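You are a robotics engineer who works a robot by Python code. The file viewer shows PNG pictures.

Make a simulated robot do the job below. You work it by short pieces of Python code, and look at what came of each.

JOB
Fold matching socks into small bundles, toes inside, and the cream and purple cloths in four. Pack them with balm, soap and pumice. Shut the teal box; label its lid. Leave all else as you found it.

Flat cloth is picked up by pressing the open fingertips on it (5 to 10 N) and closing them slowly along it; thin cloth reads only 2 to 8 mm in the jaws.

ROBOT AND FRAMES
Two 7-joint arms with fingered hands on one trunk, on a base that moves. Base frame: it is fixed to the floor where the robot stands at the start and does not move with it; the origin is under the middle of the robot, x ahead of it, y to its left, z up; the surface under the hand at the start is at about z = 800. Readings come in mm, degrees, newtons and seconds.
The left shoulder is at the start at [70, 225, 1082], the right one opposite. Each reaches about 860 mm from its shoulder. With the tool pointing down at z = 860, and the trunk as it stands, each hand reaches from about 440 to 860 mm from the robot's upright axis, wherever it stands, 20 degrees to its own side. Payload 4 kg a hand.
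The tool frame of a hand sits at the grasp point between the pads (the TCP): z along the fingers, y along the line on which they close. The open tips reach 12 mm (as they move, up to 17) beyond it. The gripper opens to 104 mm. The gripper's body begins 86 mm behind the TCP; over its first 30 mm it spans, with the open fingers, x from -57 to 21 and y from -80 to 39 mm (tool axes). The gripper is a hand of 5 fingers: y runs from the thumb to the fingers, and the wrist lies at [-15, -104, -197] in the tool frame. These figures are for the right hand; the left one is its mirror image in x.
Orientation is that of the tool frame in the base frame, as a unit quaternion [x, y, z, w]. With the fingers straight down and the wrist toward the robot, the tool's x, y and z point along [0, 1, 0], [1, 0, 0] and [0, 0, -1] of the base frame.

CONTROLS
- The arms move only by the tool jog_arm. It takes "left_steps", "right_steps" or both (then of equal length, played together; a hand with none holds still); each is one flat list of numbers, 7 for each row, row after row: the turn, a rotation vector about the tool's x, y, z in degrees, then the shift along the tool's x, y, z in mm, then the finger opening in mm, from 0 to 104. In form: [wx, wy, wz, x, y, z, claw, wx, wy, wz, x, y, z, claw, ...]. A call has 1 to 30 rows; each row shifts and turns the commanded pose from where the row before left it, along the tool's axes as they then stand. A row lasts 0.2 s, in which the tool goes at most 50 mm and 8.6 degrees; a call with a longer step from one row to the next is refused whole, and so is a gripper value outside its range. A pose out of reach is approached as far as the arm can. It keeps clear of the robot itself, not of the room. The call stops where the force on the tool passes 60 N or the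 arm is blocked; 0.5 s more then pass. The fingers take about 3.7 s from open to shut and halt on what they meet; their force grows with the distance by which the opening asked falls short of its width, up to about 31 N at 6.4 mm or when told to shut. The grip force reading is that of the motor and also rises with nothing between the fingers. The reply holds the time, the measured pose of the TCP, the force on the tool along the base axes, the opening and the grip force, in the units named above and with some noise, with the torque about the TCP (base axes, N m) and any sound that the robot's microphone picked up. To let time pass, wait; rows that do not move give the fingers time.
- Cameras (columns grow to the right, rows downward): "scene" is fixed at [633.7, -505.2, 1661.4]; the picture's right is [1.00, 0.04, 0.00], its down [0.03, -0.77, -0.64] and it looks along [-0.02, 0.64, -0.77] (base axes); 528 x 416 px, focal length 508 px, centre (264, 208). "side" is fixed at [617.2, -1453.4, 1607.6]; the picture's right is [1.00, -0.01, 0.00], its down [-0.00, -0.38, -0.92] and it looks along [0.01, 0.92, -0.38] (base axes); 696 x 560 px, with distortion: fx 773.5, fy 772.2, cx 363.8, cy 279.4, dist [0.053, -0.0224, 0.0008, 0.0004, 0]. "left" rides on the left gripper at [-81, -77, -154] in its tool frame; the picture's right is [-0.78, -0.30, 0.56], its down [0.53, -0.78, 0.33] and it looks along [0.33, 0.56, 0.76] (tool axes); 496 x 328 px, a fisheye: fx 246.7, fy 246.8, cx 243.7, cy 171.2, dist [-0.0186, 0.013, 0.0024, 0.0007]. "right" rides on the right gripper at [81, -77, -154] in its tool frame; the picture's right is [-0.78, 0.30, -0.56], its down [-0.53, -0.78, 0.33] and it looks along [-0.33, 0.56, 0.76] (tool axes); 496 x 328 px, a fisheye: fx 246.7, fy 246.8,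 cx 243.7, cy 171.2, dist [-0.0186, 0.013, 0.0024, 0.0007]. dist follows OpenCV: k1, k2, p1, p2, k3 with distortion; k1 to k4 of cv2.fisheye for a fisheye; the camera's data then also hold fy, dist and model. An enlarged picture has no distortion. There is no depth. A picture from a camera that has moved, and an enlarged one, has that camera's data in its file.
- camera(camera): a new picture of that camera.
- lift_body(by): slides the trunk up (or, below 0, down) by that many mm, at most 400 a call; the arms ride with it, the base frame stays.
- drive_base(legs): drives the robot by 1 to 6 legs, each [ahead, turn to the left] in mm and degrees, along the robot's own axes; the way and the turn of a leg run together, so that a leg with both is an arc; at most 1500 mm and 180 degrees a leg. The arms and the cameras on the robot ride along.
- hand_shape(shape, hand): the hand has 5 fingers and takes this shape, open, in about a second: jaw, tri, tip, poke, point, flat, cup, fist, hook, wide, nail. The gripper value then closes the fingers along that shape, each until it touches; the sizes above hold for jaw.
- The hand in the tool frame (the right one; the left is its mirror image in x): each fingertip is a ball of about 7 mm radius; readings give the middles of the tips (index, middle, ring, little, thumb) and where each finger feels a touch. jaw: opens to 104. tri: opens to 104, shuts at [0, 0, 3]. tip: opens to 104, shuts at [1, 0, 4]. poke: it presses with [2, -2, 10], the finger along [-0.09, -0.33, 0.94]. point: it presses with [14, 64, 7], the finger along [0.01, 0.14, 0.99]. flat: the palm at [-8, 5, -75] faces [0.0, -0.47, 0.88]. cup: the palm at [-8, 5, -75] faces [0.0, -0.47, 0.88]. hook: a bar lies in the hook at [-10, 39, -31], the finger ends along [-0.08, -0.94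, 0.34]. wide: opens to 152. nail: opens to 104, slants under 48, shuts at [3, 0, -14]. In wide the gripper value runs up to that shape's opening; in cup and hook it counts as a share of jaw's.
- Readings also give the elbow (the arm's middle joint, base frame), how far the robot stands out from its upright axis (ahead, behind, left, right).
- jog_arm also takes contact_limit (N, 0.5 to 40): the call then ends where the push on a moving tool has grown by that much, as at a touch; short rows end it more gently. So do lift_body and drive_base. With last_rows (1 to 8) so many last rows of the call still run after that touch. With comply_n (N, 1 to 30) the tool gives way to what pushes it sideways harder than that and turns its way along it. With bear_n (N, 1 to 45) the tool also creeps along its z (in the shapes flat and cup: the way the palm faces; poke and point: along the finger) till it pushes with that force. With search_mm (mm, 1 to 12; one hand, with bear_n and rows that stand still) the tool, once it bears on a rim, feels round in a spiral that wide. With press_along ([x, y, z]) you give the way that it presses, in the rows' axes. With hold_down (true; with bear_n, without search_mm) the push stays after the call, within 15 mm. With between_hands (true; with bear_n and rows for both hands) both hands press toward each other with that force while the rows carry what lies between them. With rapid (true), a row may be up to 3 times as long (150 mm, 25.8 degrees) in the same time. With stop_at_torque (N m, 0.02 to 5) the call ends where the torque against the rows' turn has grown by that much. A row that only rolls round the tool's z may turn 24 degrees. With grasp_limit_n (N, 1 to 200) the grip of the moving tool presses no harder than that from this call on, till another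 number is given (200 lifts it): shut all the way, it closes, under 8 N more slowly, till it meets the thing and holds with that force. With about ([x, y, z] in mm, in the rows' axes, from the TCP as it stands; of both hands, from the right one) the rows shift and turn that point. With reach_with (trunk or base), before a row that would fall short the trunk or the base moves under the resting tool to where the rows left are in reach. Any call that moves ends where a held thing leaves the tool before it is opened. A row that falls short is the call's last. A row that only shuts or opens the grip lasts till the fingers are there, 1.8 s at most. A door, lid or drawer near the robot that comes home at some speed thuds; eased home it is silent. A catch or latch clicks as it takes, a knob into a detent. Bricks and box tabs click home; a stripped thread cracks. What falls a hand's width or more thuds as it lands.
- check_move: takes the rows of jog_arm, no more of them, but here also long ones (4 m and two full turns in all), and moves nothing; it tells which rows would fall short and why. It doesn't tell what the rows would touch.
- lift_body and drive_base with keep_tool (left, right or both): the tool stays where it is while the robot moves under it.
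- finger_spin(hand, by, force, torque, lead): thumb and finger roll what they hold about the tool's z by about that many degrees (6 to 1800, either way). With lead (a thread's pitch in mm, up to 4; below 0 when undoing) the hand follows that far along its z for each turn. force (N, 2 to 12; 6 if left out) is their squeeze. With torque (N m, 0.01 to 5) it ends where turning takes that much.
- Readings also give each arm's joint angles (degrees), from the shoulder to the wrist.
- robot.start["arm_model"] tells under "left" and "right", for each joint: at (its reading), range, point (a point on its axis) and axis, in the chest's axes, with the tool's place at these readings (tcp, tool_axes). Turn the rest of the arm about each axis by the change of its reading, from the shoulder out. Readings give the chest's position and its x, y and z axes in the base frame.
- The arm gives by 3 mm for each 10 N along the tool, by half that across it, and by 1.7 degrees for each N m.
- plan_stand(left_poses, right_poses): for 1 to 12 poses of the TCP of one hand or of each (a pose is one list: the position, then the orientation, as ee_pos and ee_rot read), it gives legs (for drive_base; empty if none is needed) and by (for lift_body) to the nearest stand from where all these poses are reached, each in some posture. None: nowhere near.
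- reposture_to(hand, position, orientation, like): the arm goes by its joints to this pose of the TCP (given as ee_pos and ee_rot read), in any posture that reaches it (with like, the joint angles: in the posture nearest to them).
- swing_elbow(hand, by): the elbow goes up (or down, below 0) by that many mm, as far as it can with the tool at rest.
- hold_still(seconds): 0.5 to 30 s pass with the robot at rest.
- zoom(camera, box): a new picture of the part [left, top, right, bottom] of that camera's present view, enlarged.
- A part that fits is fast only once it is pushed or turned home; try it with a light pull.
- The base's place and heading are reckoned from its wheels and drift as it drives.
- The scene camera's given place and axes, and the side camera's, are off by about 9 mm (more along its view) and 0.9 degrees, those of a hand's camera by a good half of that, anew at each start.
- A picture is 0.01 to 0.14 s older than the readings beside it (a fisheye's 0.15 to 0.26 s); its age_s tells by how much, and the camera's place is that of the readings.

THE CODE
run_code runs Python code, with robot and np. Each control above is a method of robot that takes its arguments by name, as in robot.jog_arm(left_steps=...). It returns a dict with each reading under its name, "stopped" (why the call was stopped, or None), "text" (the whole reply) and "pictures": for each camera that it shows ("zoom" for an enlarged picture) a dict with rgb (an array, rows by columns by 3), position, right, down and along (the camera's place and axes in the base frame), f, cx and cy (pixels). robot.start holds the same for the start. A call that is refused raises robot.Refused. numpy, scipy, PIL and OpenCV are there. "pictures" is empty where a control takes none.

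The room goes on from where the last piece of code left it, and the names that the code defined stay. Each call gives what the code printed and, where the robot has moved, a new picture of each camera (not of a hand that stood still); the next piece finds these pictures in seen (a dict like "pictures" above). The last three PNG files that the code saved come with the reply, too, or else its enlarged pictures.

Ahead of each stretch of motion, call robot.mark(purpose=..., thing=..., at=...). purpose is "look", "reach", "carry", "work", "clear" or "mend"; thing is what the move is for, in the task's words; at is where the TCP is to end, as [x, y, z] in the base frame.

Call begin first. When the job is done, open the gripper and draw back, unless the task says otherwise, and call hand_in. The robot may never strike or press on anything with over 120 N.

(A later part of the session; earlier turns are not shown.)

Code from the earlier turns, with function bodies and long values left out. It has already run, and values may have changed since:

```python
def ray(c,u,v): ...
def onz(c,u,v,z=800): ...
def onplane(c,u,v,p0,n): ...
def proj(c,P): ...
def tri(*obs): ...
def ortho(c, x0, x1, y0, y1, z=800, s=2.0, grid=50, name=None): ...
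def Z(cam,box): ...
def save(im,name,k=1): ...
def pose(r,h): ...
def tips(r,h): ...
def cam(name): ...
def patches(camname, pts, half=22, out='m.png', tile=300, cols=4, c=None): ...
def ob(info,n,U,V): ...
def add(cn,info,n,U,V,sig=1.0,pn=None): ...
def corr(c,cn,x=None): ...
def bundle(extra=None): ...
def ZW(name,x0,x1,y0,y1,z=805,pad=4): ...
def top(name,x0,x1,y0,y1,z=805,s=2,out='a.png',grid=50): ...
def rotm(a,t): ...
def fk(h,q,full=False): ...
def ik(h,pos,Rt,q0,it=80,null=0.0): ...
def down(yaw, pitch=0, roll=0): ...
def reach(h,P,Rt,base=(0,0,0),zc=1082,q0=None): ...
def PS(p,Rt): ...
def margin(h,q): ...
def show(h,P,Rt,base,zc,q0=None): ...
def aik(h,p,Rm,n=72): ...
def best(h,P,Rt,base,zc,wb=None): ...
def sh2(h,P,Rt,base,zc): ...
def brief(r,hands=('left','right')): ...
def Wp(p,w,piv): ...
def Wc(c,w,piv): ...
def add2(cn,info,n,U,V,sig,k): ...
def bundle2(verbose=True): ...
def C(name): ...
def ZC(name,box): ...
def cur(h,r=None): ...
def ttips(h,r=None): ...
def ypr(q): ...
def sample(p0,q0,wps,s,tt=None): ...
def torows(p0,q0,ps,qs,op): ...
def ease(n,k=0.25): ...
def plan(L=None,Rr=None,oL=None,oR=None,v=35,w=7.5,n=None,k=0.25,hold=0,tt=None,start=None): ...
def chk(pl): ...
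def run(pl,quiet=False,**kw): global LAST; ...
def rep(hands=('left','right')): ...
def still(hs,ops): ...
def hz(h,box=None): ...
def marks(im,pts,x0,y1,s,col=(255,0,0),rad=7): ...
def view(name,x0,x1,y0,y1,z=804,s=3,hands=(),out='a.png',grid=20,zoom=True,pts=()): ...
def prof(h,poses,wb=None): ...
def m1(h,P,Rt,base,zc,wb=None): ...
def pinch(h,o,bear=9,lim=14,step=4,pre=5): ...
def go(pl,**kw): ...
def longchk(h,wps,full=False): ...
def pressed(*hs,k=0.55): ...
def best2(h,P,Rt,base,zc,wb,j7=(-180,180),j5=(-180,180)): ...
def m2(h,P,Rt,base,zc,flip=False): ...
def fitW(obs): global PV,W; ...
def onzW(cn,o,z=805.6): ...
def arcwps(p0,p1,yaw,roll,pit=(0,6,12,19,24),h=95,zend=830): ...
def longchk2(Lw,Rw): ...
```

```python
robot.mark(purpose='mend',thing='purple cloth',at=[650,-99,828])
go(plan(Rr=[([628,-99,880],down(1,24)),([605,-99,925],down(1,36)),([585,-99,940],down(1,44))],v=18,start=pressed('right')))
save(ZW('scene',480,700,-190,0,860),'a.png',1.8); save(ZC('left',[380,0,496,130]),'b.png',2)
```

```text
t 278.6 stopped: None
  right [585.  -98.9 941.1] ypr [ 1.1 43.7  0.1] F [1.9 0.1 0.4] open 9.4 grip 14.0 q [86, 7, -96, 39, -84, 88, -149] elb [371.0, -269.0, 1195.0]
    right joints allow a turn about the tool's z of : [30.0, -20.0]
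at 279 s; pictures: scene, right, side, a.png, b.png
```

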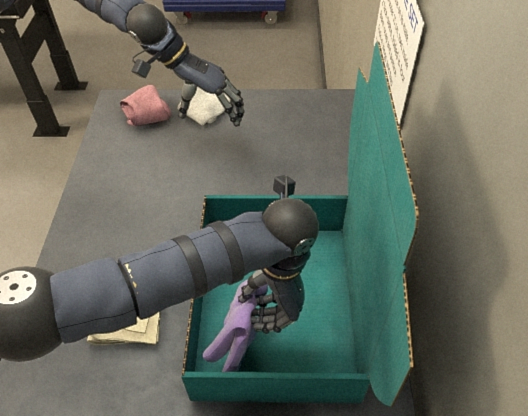

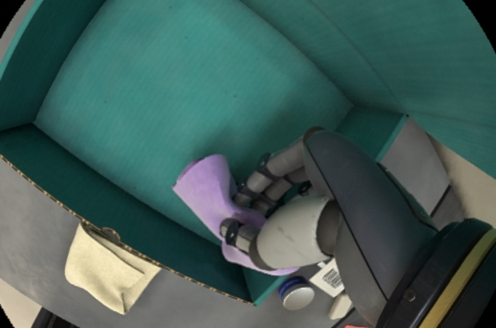

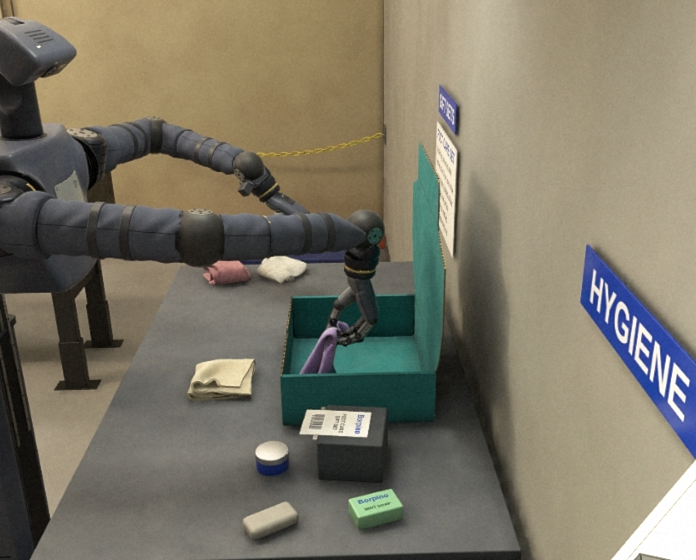

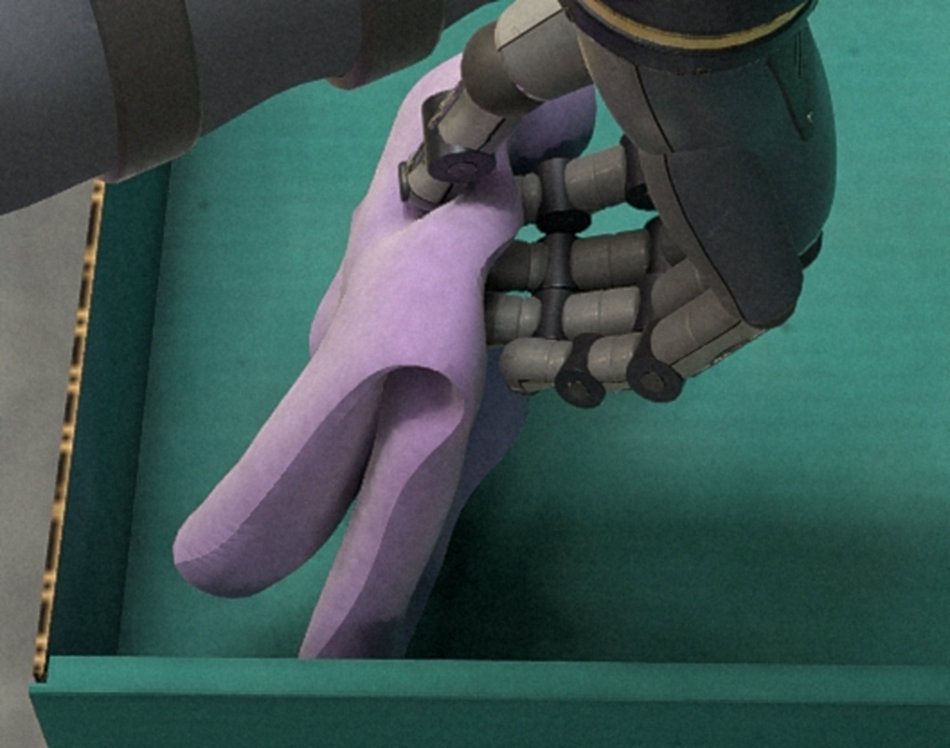

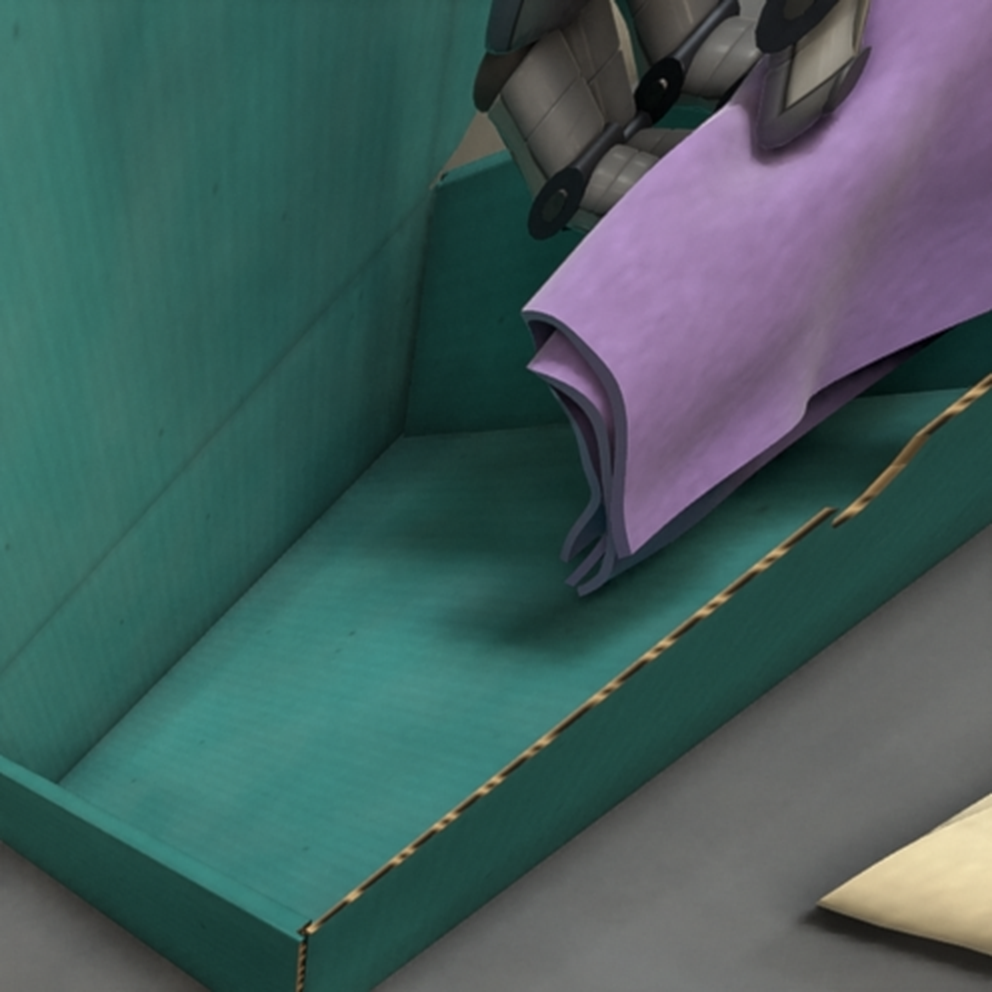

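```python
rep()
a=ZC('left',[380,0,496,130])
b=ZW('side',470,790,-220,180,880)
```

```text
t 278.6 stopped: None
  left [484.1 329.6 960.7] ypr [-9.   0.   0.3] F [-0.2  0.9 -0.1] open 101.5 grip 0.1 q [75, 78, -86, 115, 61, -51, 37] elb [123.0, 520.0, 1201.0]
  right [585.  -98.9 941.1] ypr [ 1.1 43.7  0.1] F [1.9 0.1 0.4] open 9.4 grip 14.0 q [86, 7, -96, 39, -84, 88, -149] elb [371.0, -269.0, 1195.0]
    right joints allow a turn about the tool's z of : [30.0, -20.0]
at 279 s; pictures: 569_zoom.png, 571_zoom.png
```

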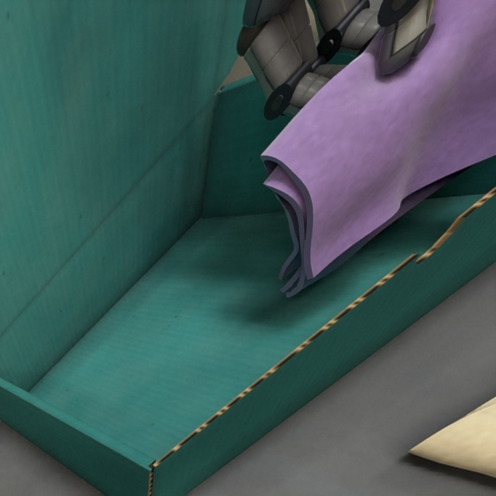

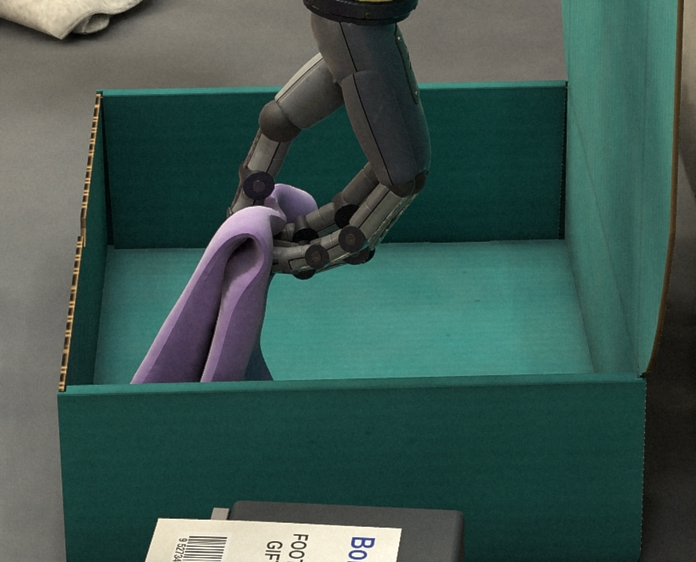

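```python
robot.mark(purpose='mend',thing='purple cloth',at=[672,-103,836])
pl=plan(Rr=[((590,-100,922),down(1,42)),((615,-101,901),down(1,36)),((646,-102,870),down(1,26)),((672,-103,838),down(1,14))],v=14,w=5)
go(pl)
a=ZC('left',[380,0,496,130]); b=ZW('scene',470,790,-220,180,860)
```

```text
t 282.5 stopped: None
  right [ 671.5 -103.5  838.7] ypr [ 1.2 14.1  0.1] F [0.7 0.6 1.8] open 9.4 grip 14.4 q [78, 10, -103, 44, -103, 54, -138] elb [363.0, -285.0, 1152.0]
    right joints allow a turn about the tool's z of : [40.0, -20.0]
at 282 s; pictures: scene, right, side, 574_zoom.png, 576_zoom.png
```

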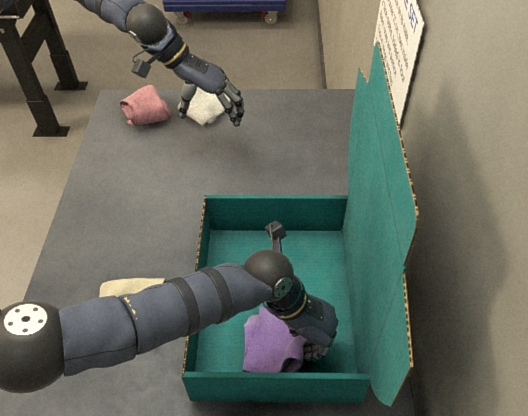

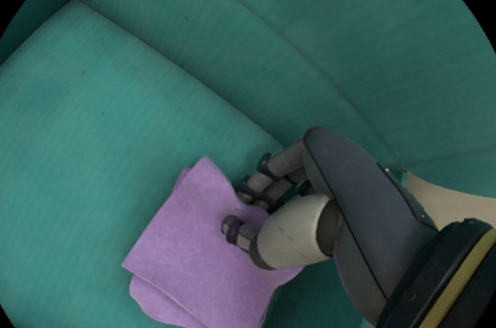

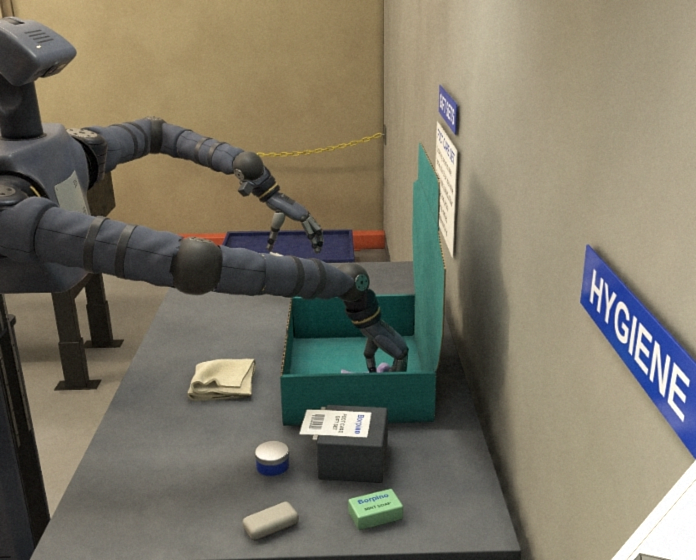

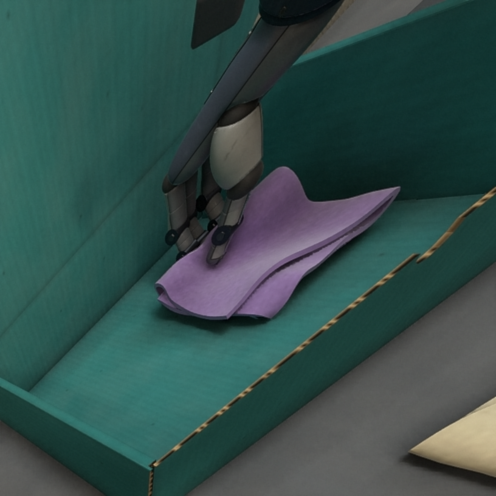

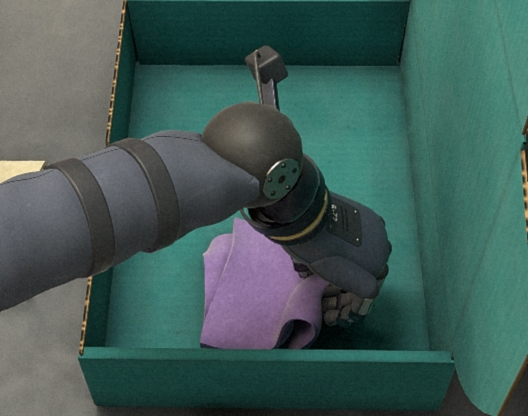

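```python
a=ZC('left',[410,50,485,100]); save(a,'a.png',1.5)
b=ZC('right',[100,180,260,328]); save(b,'b.png',1.5)
view('scene',500,760,-210,30,812,3,hands=['right'],out='c.png');
```

```text
at 282 s; pictures: a.png, b.png, c.png
```

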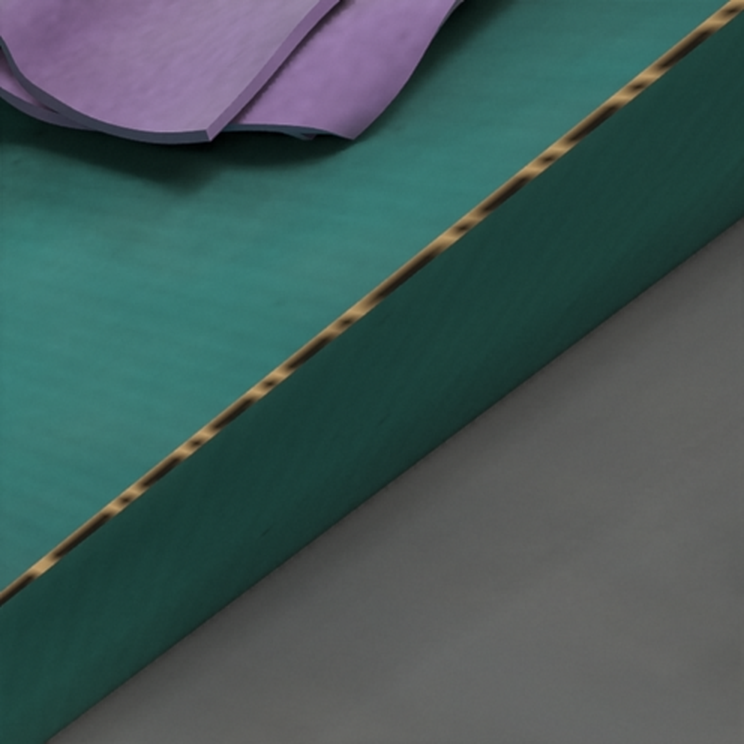

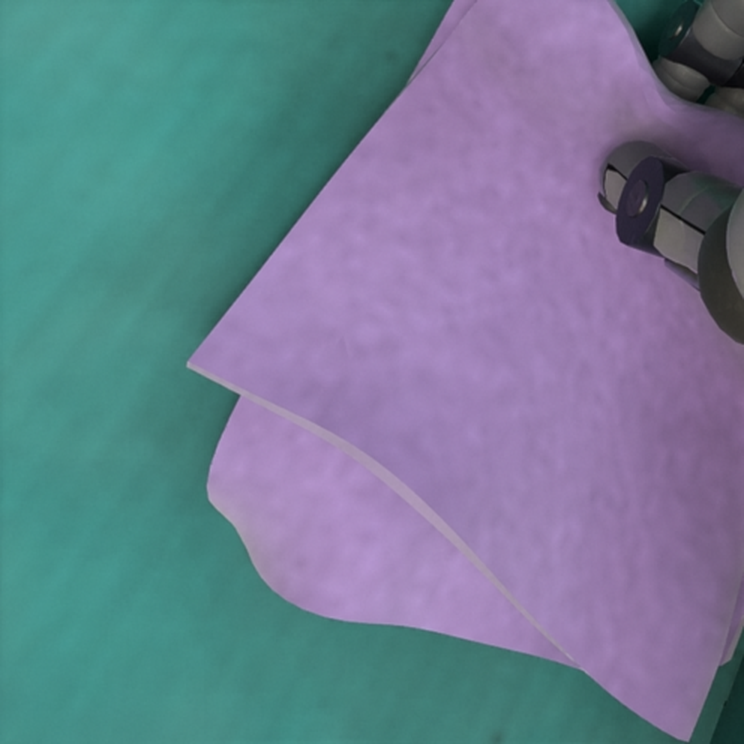

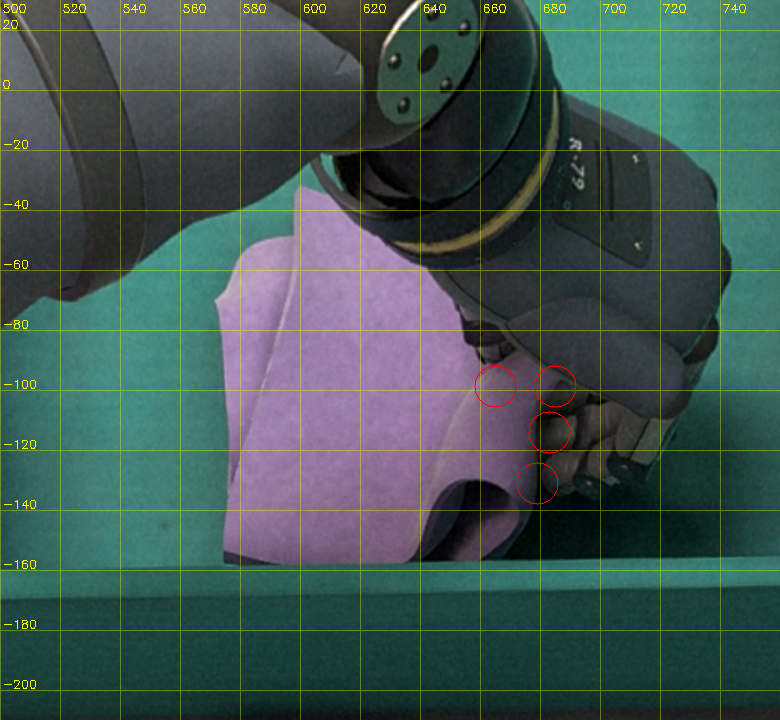

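```python
a=ZC('left',[405,20,485,80]); save(a,'a.png',2)
b=ZC('right',[105,250,175,320]); save(b,'b.png',1.5)
c=ZW('scene',550,640,-110,-10,812); save(c,'c.png',1.5)
print(a['rgb'].shape,b['rgb'].shape,c['rgb'].shape)
```

```text
(496, 496, 3) (496, 496, 3) (416, 528, 3)
at 282 s; pictures: a.png, b.png, c.png
```

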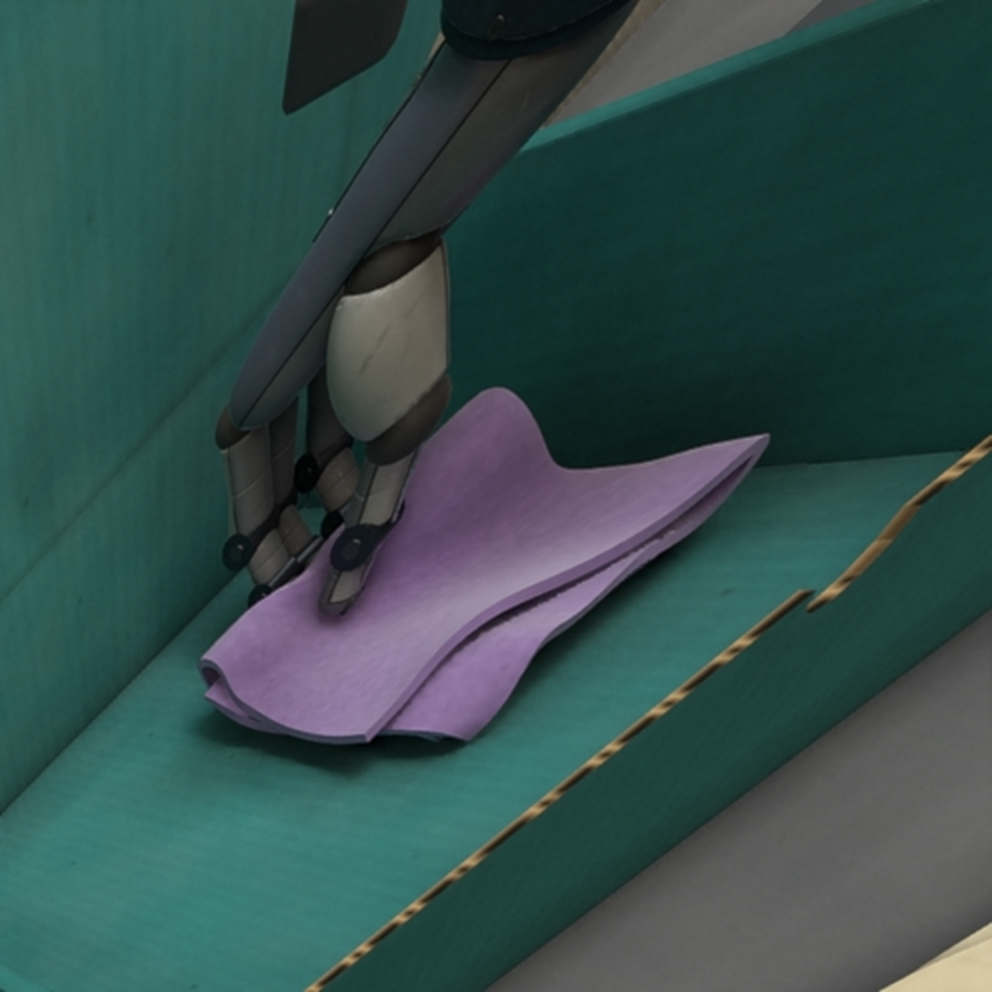

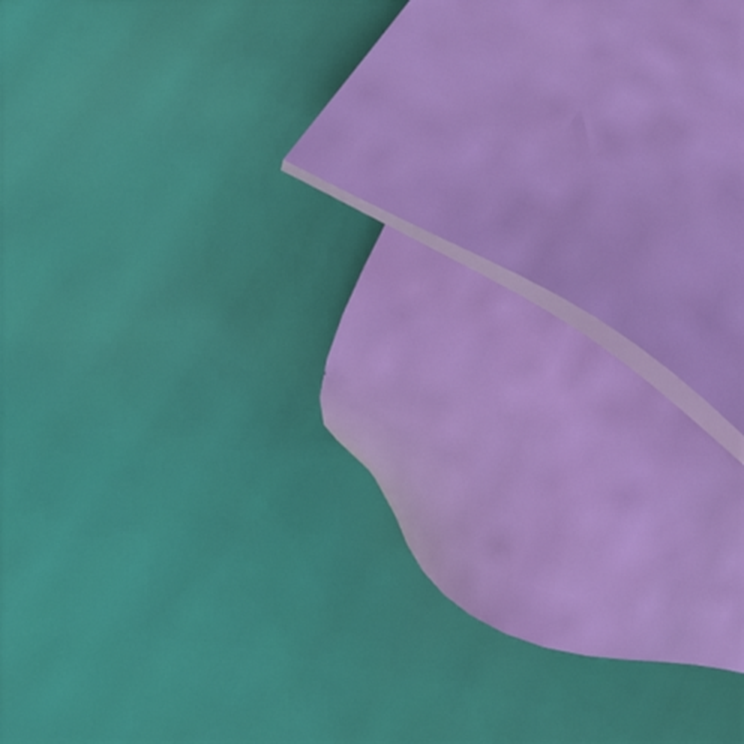

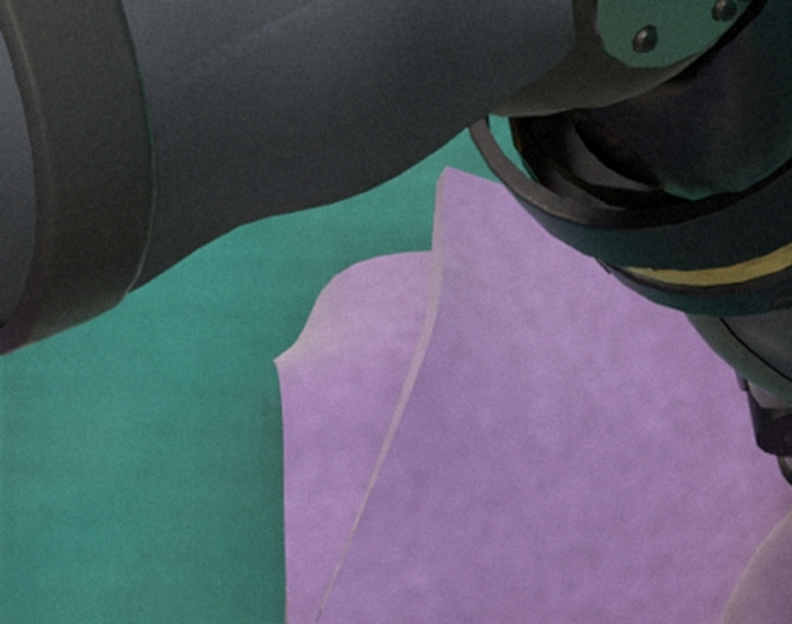

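```python
robot.mark(purpose='mend',thing='purple cloth',at=[690,-109,827])
pl=plan(Rr=[((681,-106,833),down(1,12)),((690,-109,827),down(1,9))],v=6,w=4)
go(pl)
a=ZC('left',[405,20,485,80]); save(a,'a.png',1.6)
view('scene',530,790,-210,30,812,3,hands=['right'],out='c.png');
```

```text
t 283.9 stopped: None
  right [ 690.  -109.1  827.5] ypr [ 0.8  9.  -0.2] F [-0.1  0.6  1.6] open 9.4 grip 14.1 q [77, 9, -104, 42, -107, 48, -136] elb [361.0, -281.0, 1144.0]
    right joints allow a turn about the tool's z of : [40.0, -20.0]
at 284 s; pictures: scene, right, side, a.png, c.png
```

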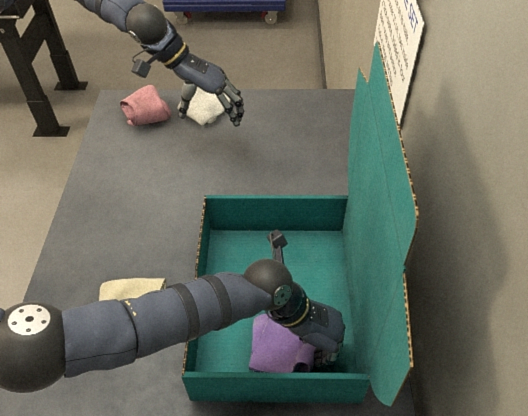

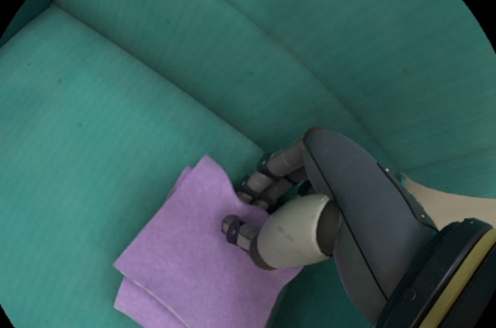

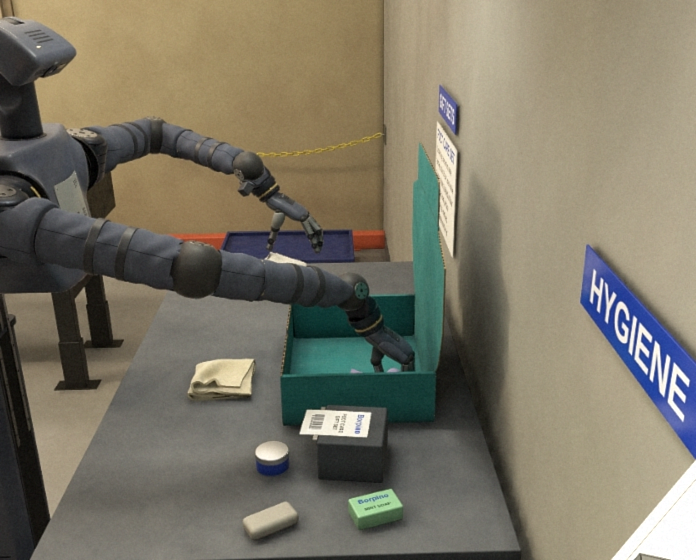

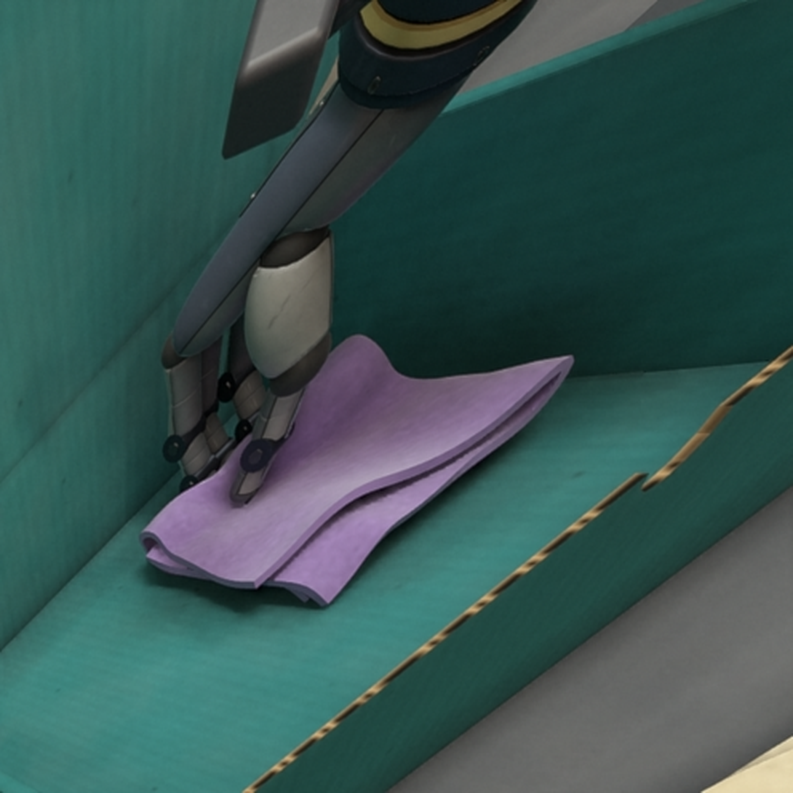

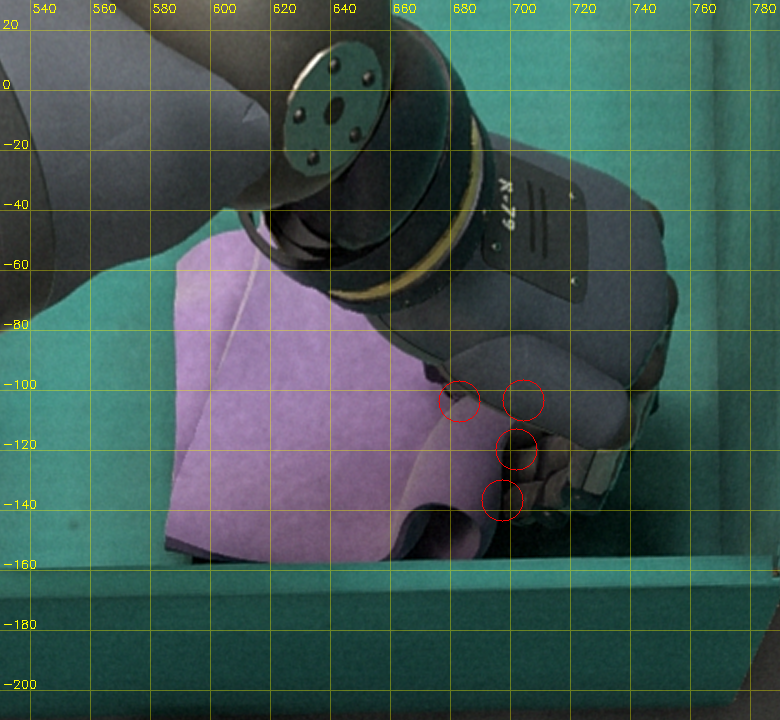

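```python
c=ZW('side',270,440,-130,40,812); save(c,'a.png',1.2)
view('side',260,460,-140,50,812,4,out='b.png')
c=C('left'); print(proj(c,[[290,-112,810],[418,-112,810],[418,22,810],[290,22,810]]))
c=ZW('scene',270,440,-130,40,812); save(c,'c.png',1.4)
```

```text
[[604.  119.6]
 [535.7  64. ]
 [500.3 117.7]
 [568.7 187.4]]
at 284 s; pictures: a.png, b.png, c.png
```

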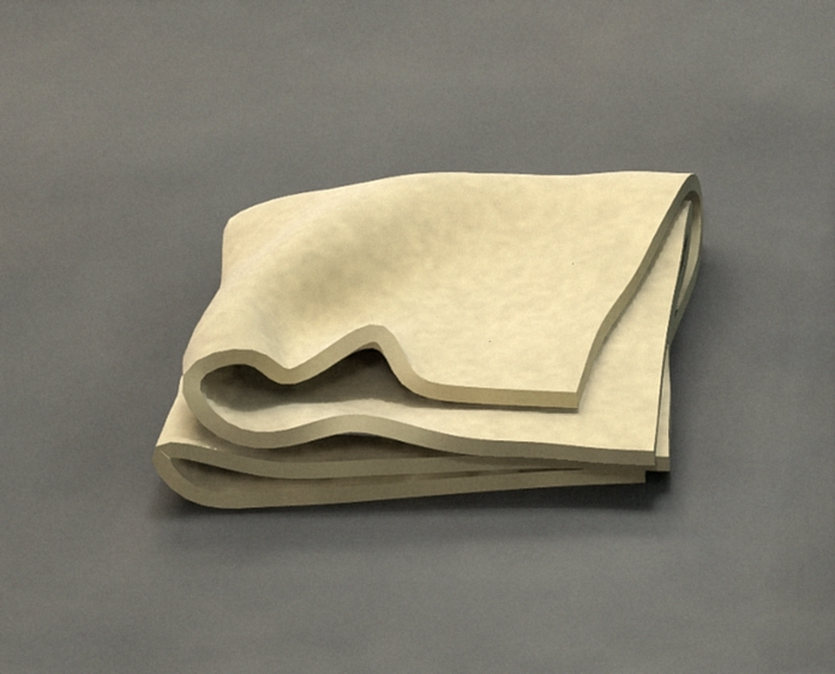

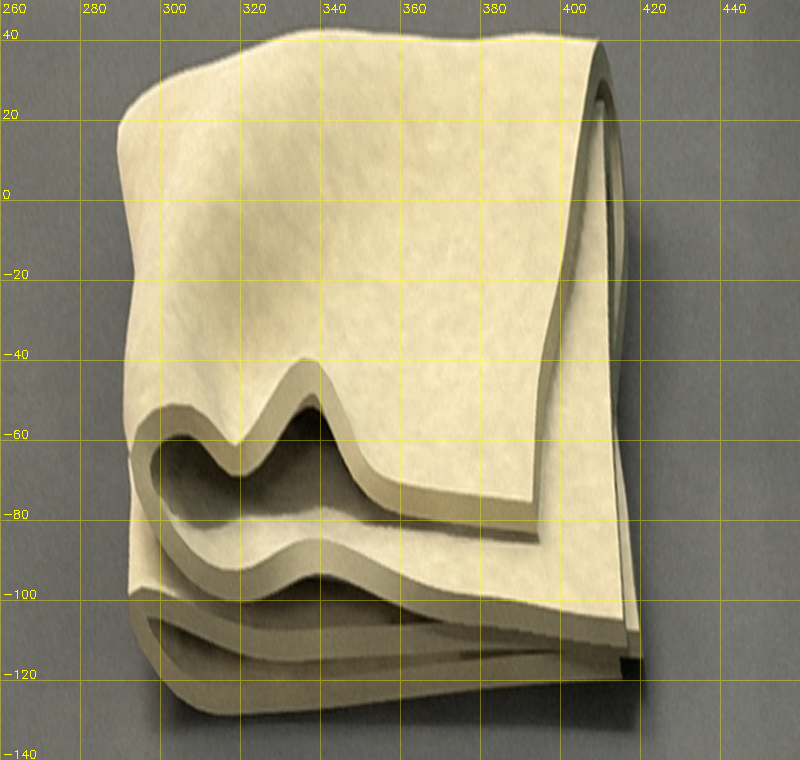

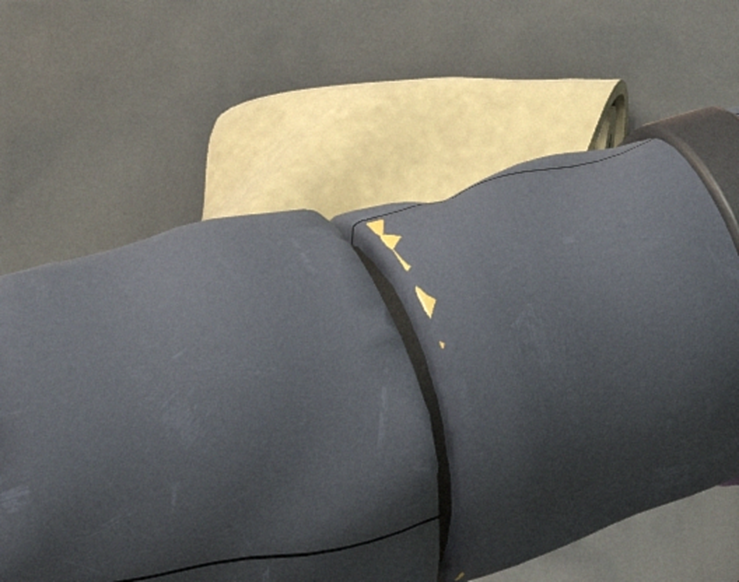

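```python
robot.mark(purpose='clear',thing='purple cloth',at=[680,-106,875])
pl=plan(Rr=[((693,-109,827),down(1,9))],oR=[30],n=6,k=0.1); run(pl,quiet=True)
pl=plan(Rr=[((692,-109,845),down(1,9)),((678,-106,880),down(1,9))],oR=[34,38],v=16); go(pl)
a=ZC('left',[405,20,485,80]); save(a,'a.png',1.6)
```

```text
t 287.4 stopped: None
  right [ 678.4 -106.6  880.3] ypr [0.9 8.9 0.2] F [-0.9 -0.4 -0.9] open 37.1 grip 0.0 q [84, 14, -106, 55, -107, 52, -130] elb [364.0, -311.0, 1183.0]
    right joints allow a turn about the tool's z of : [50.0, -20.0]
at 287 s; pictures: scene, right, side, a.png
```

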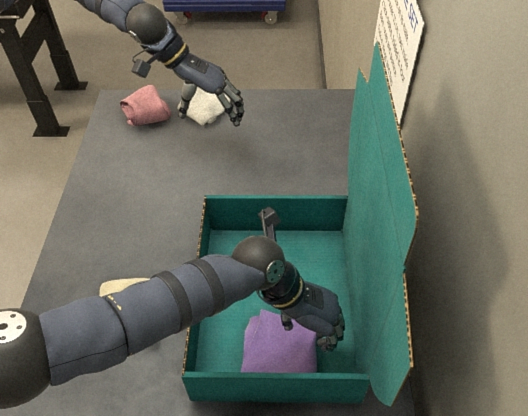

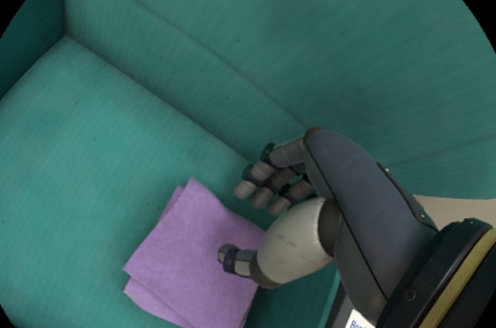

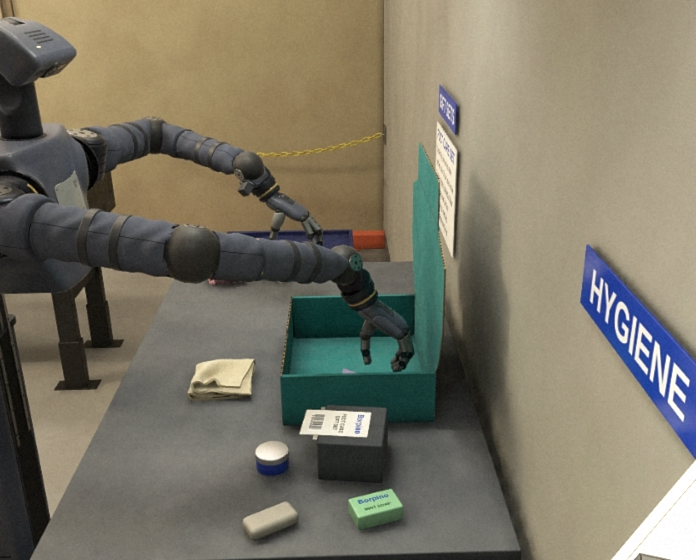

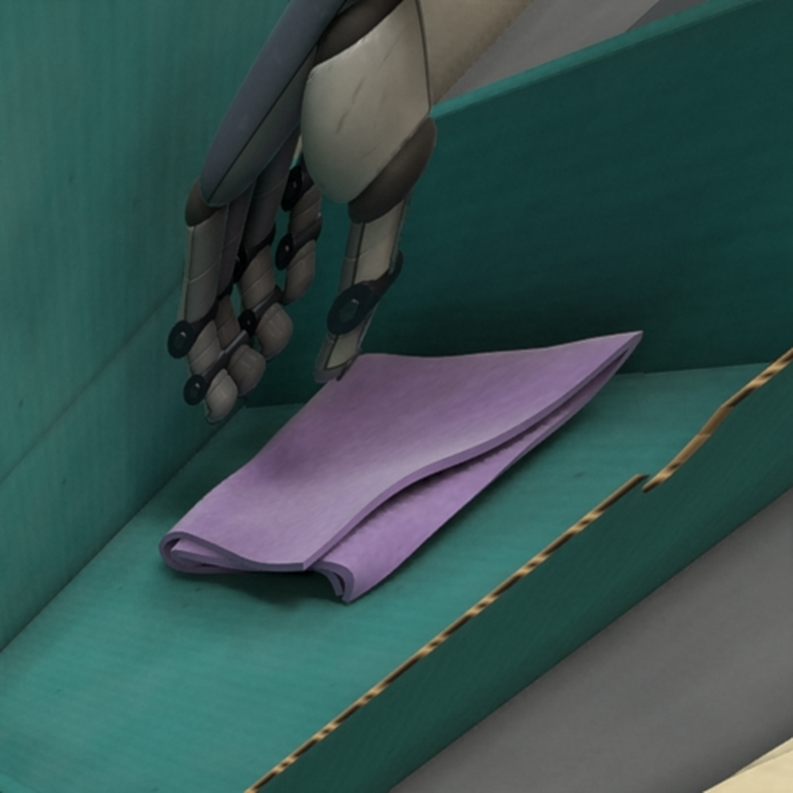

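```python
view('right',540,760,-200,20,812,3,out='b.png',zoom=False)
robot.mark(purpose='reach',thing='cream cloth',at=[394,-45,819])
qg=down(0,9)
pl=plan(Rr=[((630,-95,940),down(1,9)),((520,-70,955),down(0,9)),((420,-50,935),qg),((395,-45,875),qg),((394,-45,836),qg)],oR=[42,45,45,45,45],v=38)
go(pl)
view('right',280,480,-140,60,812,4,hands=['right'],out='a.png',zoom=False); print(ttips('right').round(1))
```

```text
t 290.8 stopped: None
  right [394.2 -45.1 835.8] ypr [0.5 9.  0.3] F [ 0.6 -0.3  0.8] open 43.9 grip 0.1 q [83, 21, -117, 116, -139, 74, -70] elb [353.0, -351.0, 1175.0]
    right joints allow a turn about the tool's z of : [290.0, -60.0]
[[422.  -38.4 827.4]
 [421.5 -55.8 827. ]
 [423.9 -71.8 830.2]
 [428.2 -87.6 842.1]
 [363.9 -45.  838.3]]
at 291 s; pictures: scene, right, side, b.png, a.png
```

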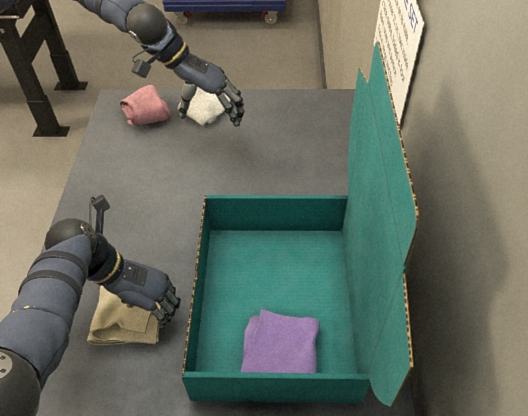

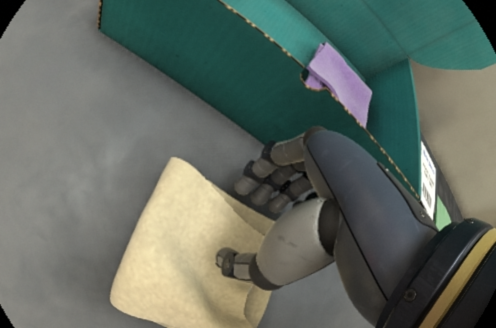

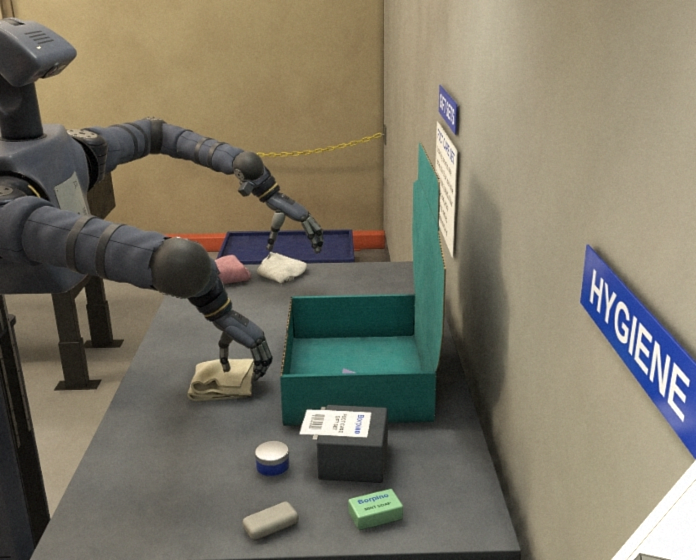

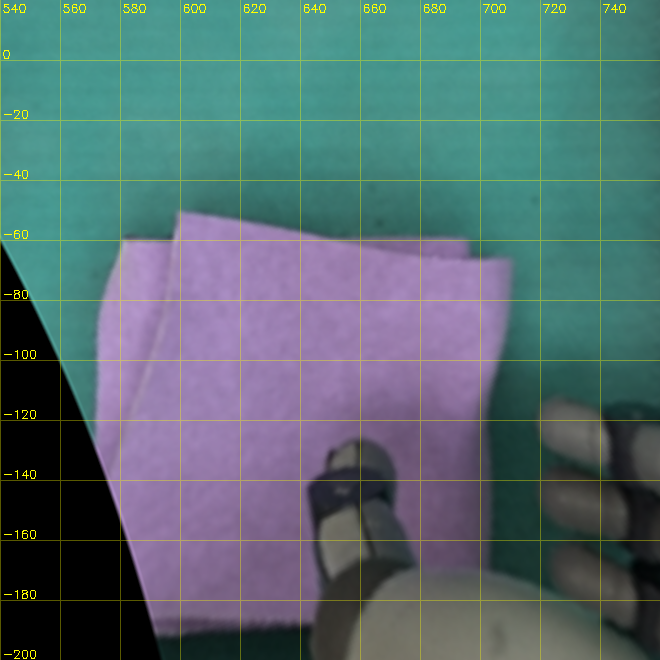

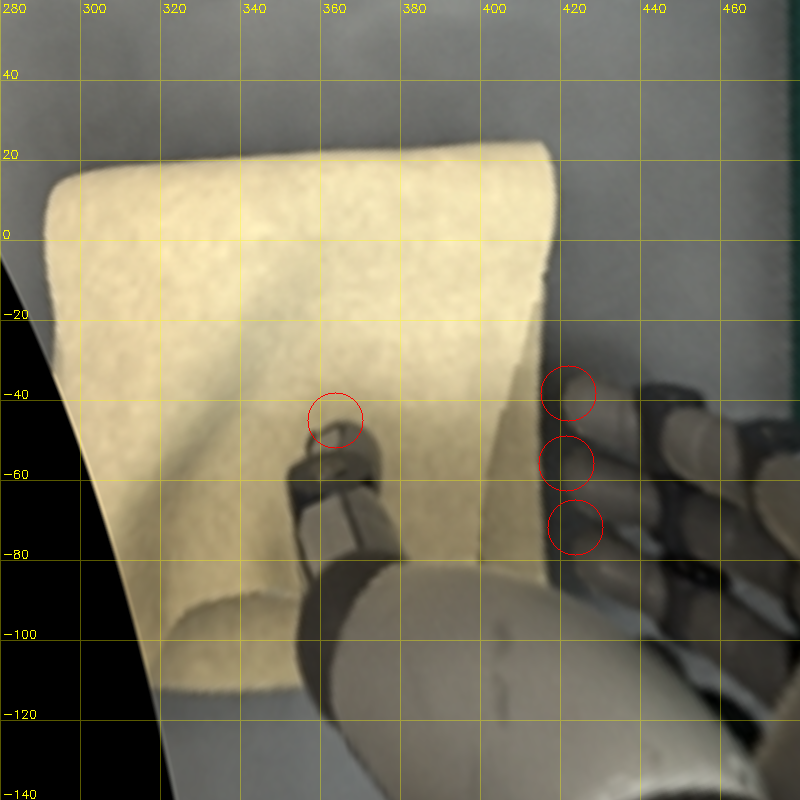

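```python
pl=plan(Rr=[((397,-45,819),qg)],v=7); go(pl,quiet=True)
pinch('right',45,bear=8,lim=14)
c=ZW('side',270,470,-130,40,830); save(c,'a.png',1.2)
```

```text
t 296.0 stopped: None
  right [395.4 -44.8 817.8] ypr [-0.2  9.1 -0.2] F [-1.4 -0.9  9.1] open 19.8 grip 14.4 q [81, 20, -118, 114, -140, 74, -69] elb [353.0, -346.0, 1164.0]
    left_mean force : [-0.02, 0.42, -0.16]
    right_mean force : [-1.31, -0.61, 7.56]
    right joints allow a turn about the tool's z of : [290.0, -70.0]
at 296 s; pictures: scene, right, side, a.png
```

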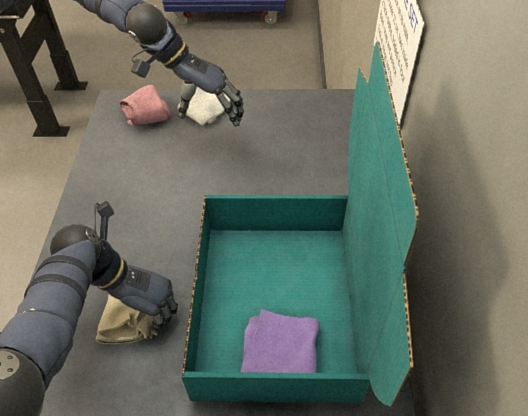

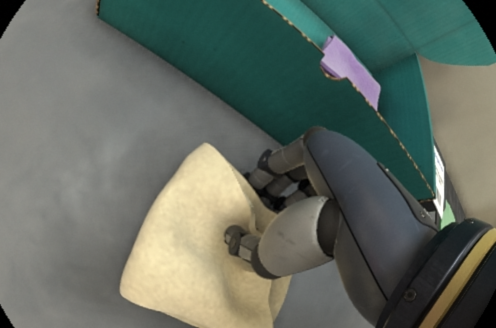

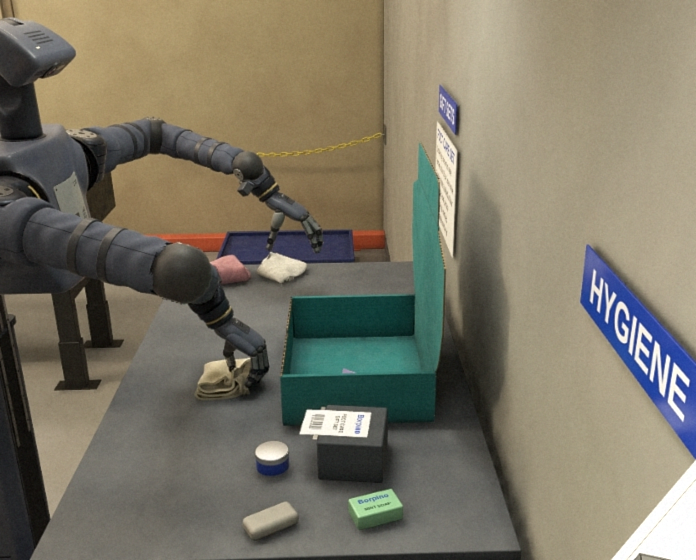

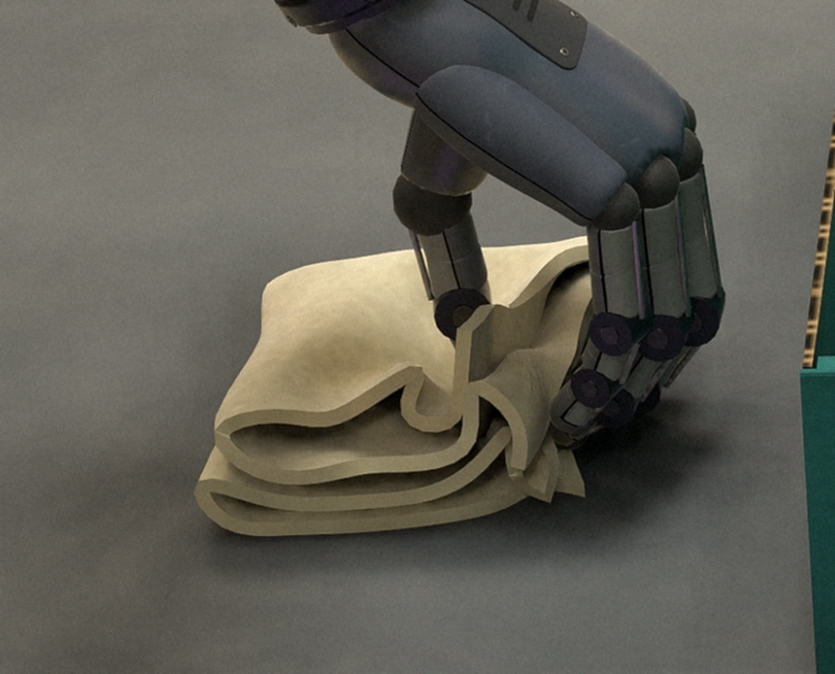

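```python
robot.mark(purpose='carry',thing='cream cloth',at=[640,32,826])
pl=plan(Rr=[((385,-45,860),down(0,14)),((385,-40,930),down(0,28)),((415,-25,1015),down(1,38))],v=24,w=6,start=pressed('right'))
go(pl)
c=ZW('side',290,500,-120,60,950); save(c,'a.png',1.2)
c=C('left'); print(proj(c,[cur('right')[0],cur('right')[0]-[30,0,110]]))
```

```text
t 298.6 stopped: None
  right [ 415.3  -25.3 1016.6] ypr [ 0.8 37.9 -0. ] F [ 1.2 -0.5  0.1] open 7.9 grip 14.1 q [98, 20, -97, 97, -82, 86, -105] elb [356.0, -344.0, 1260.0]
    right joints allow a turn about the tool's z of : [90.0, -60.0]
[[577.8 -52.4]
 [564.4  62.7]]
at 299 s; pictures: scene, right, side, a.png
```

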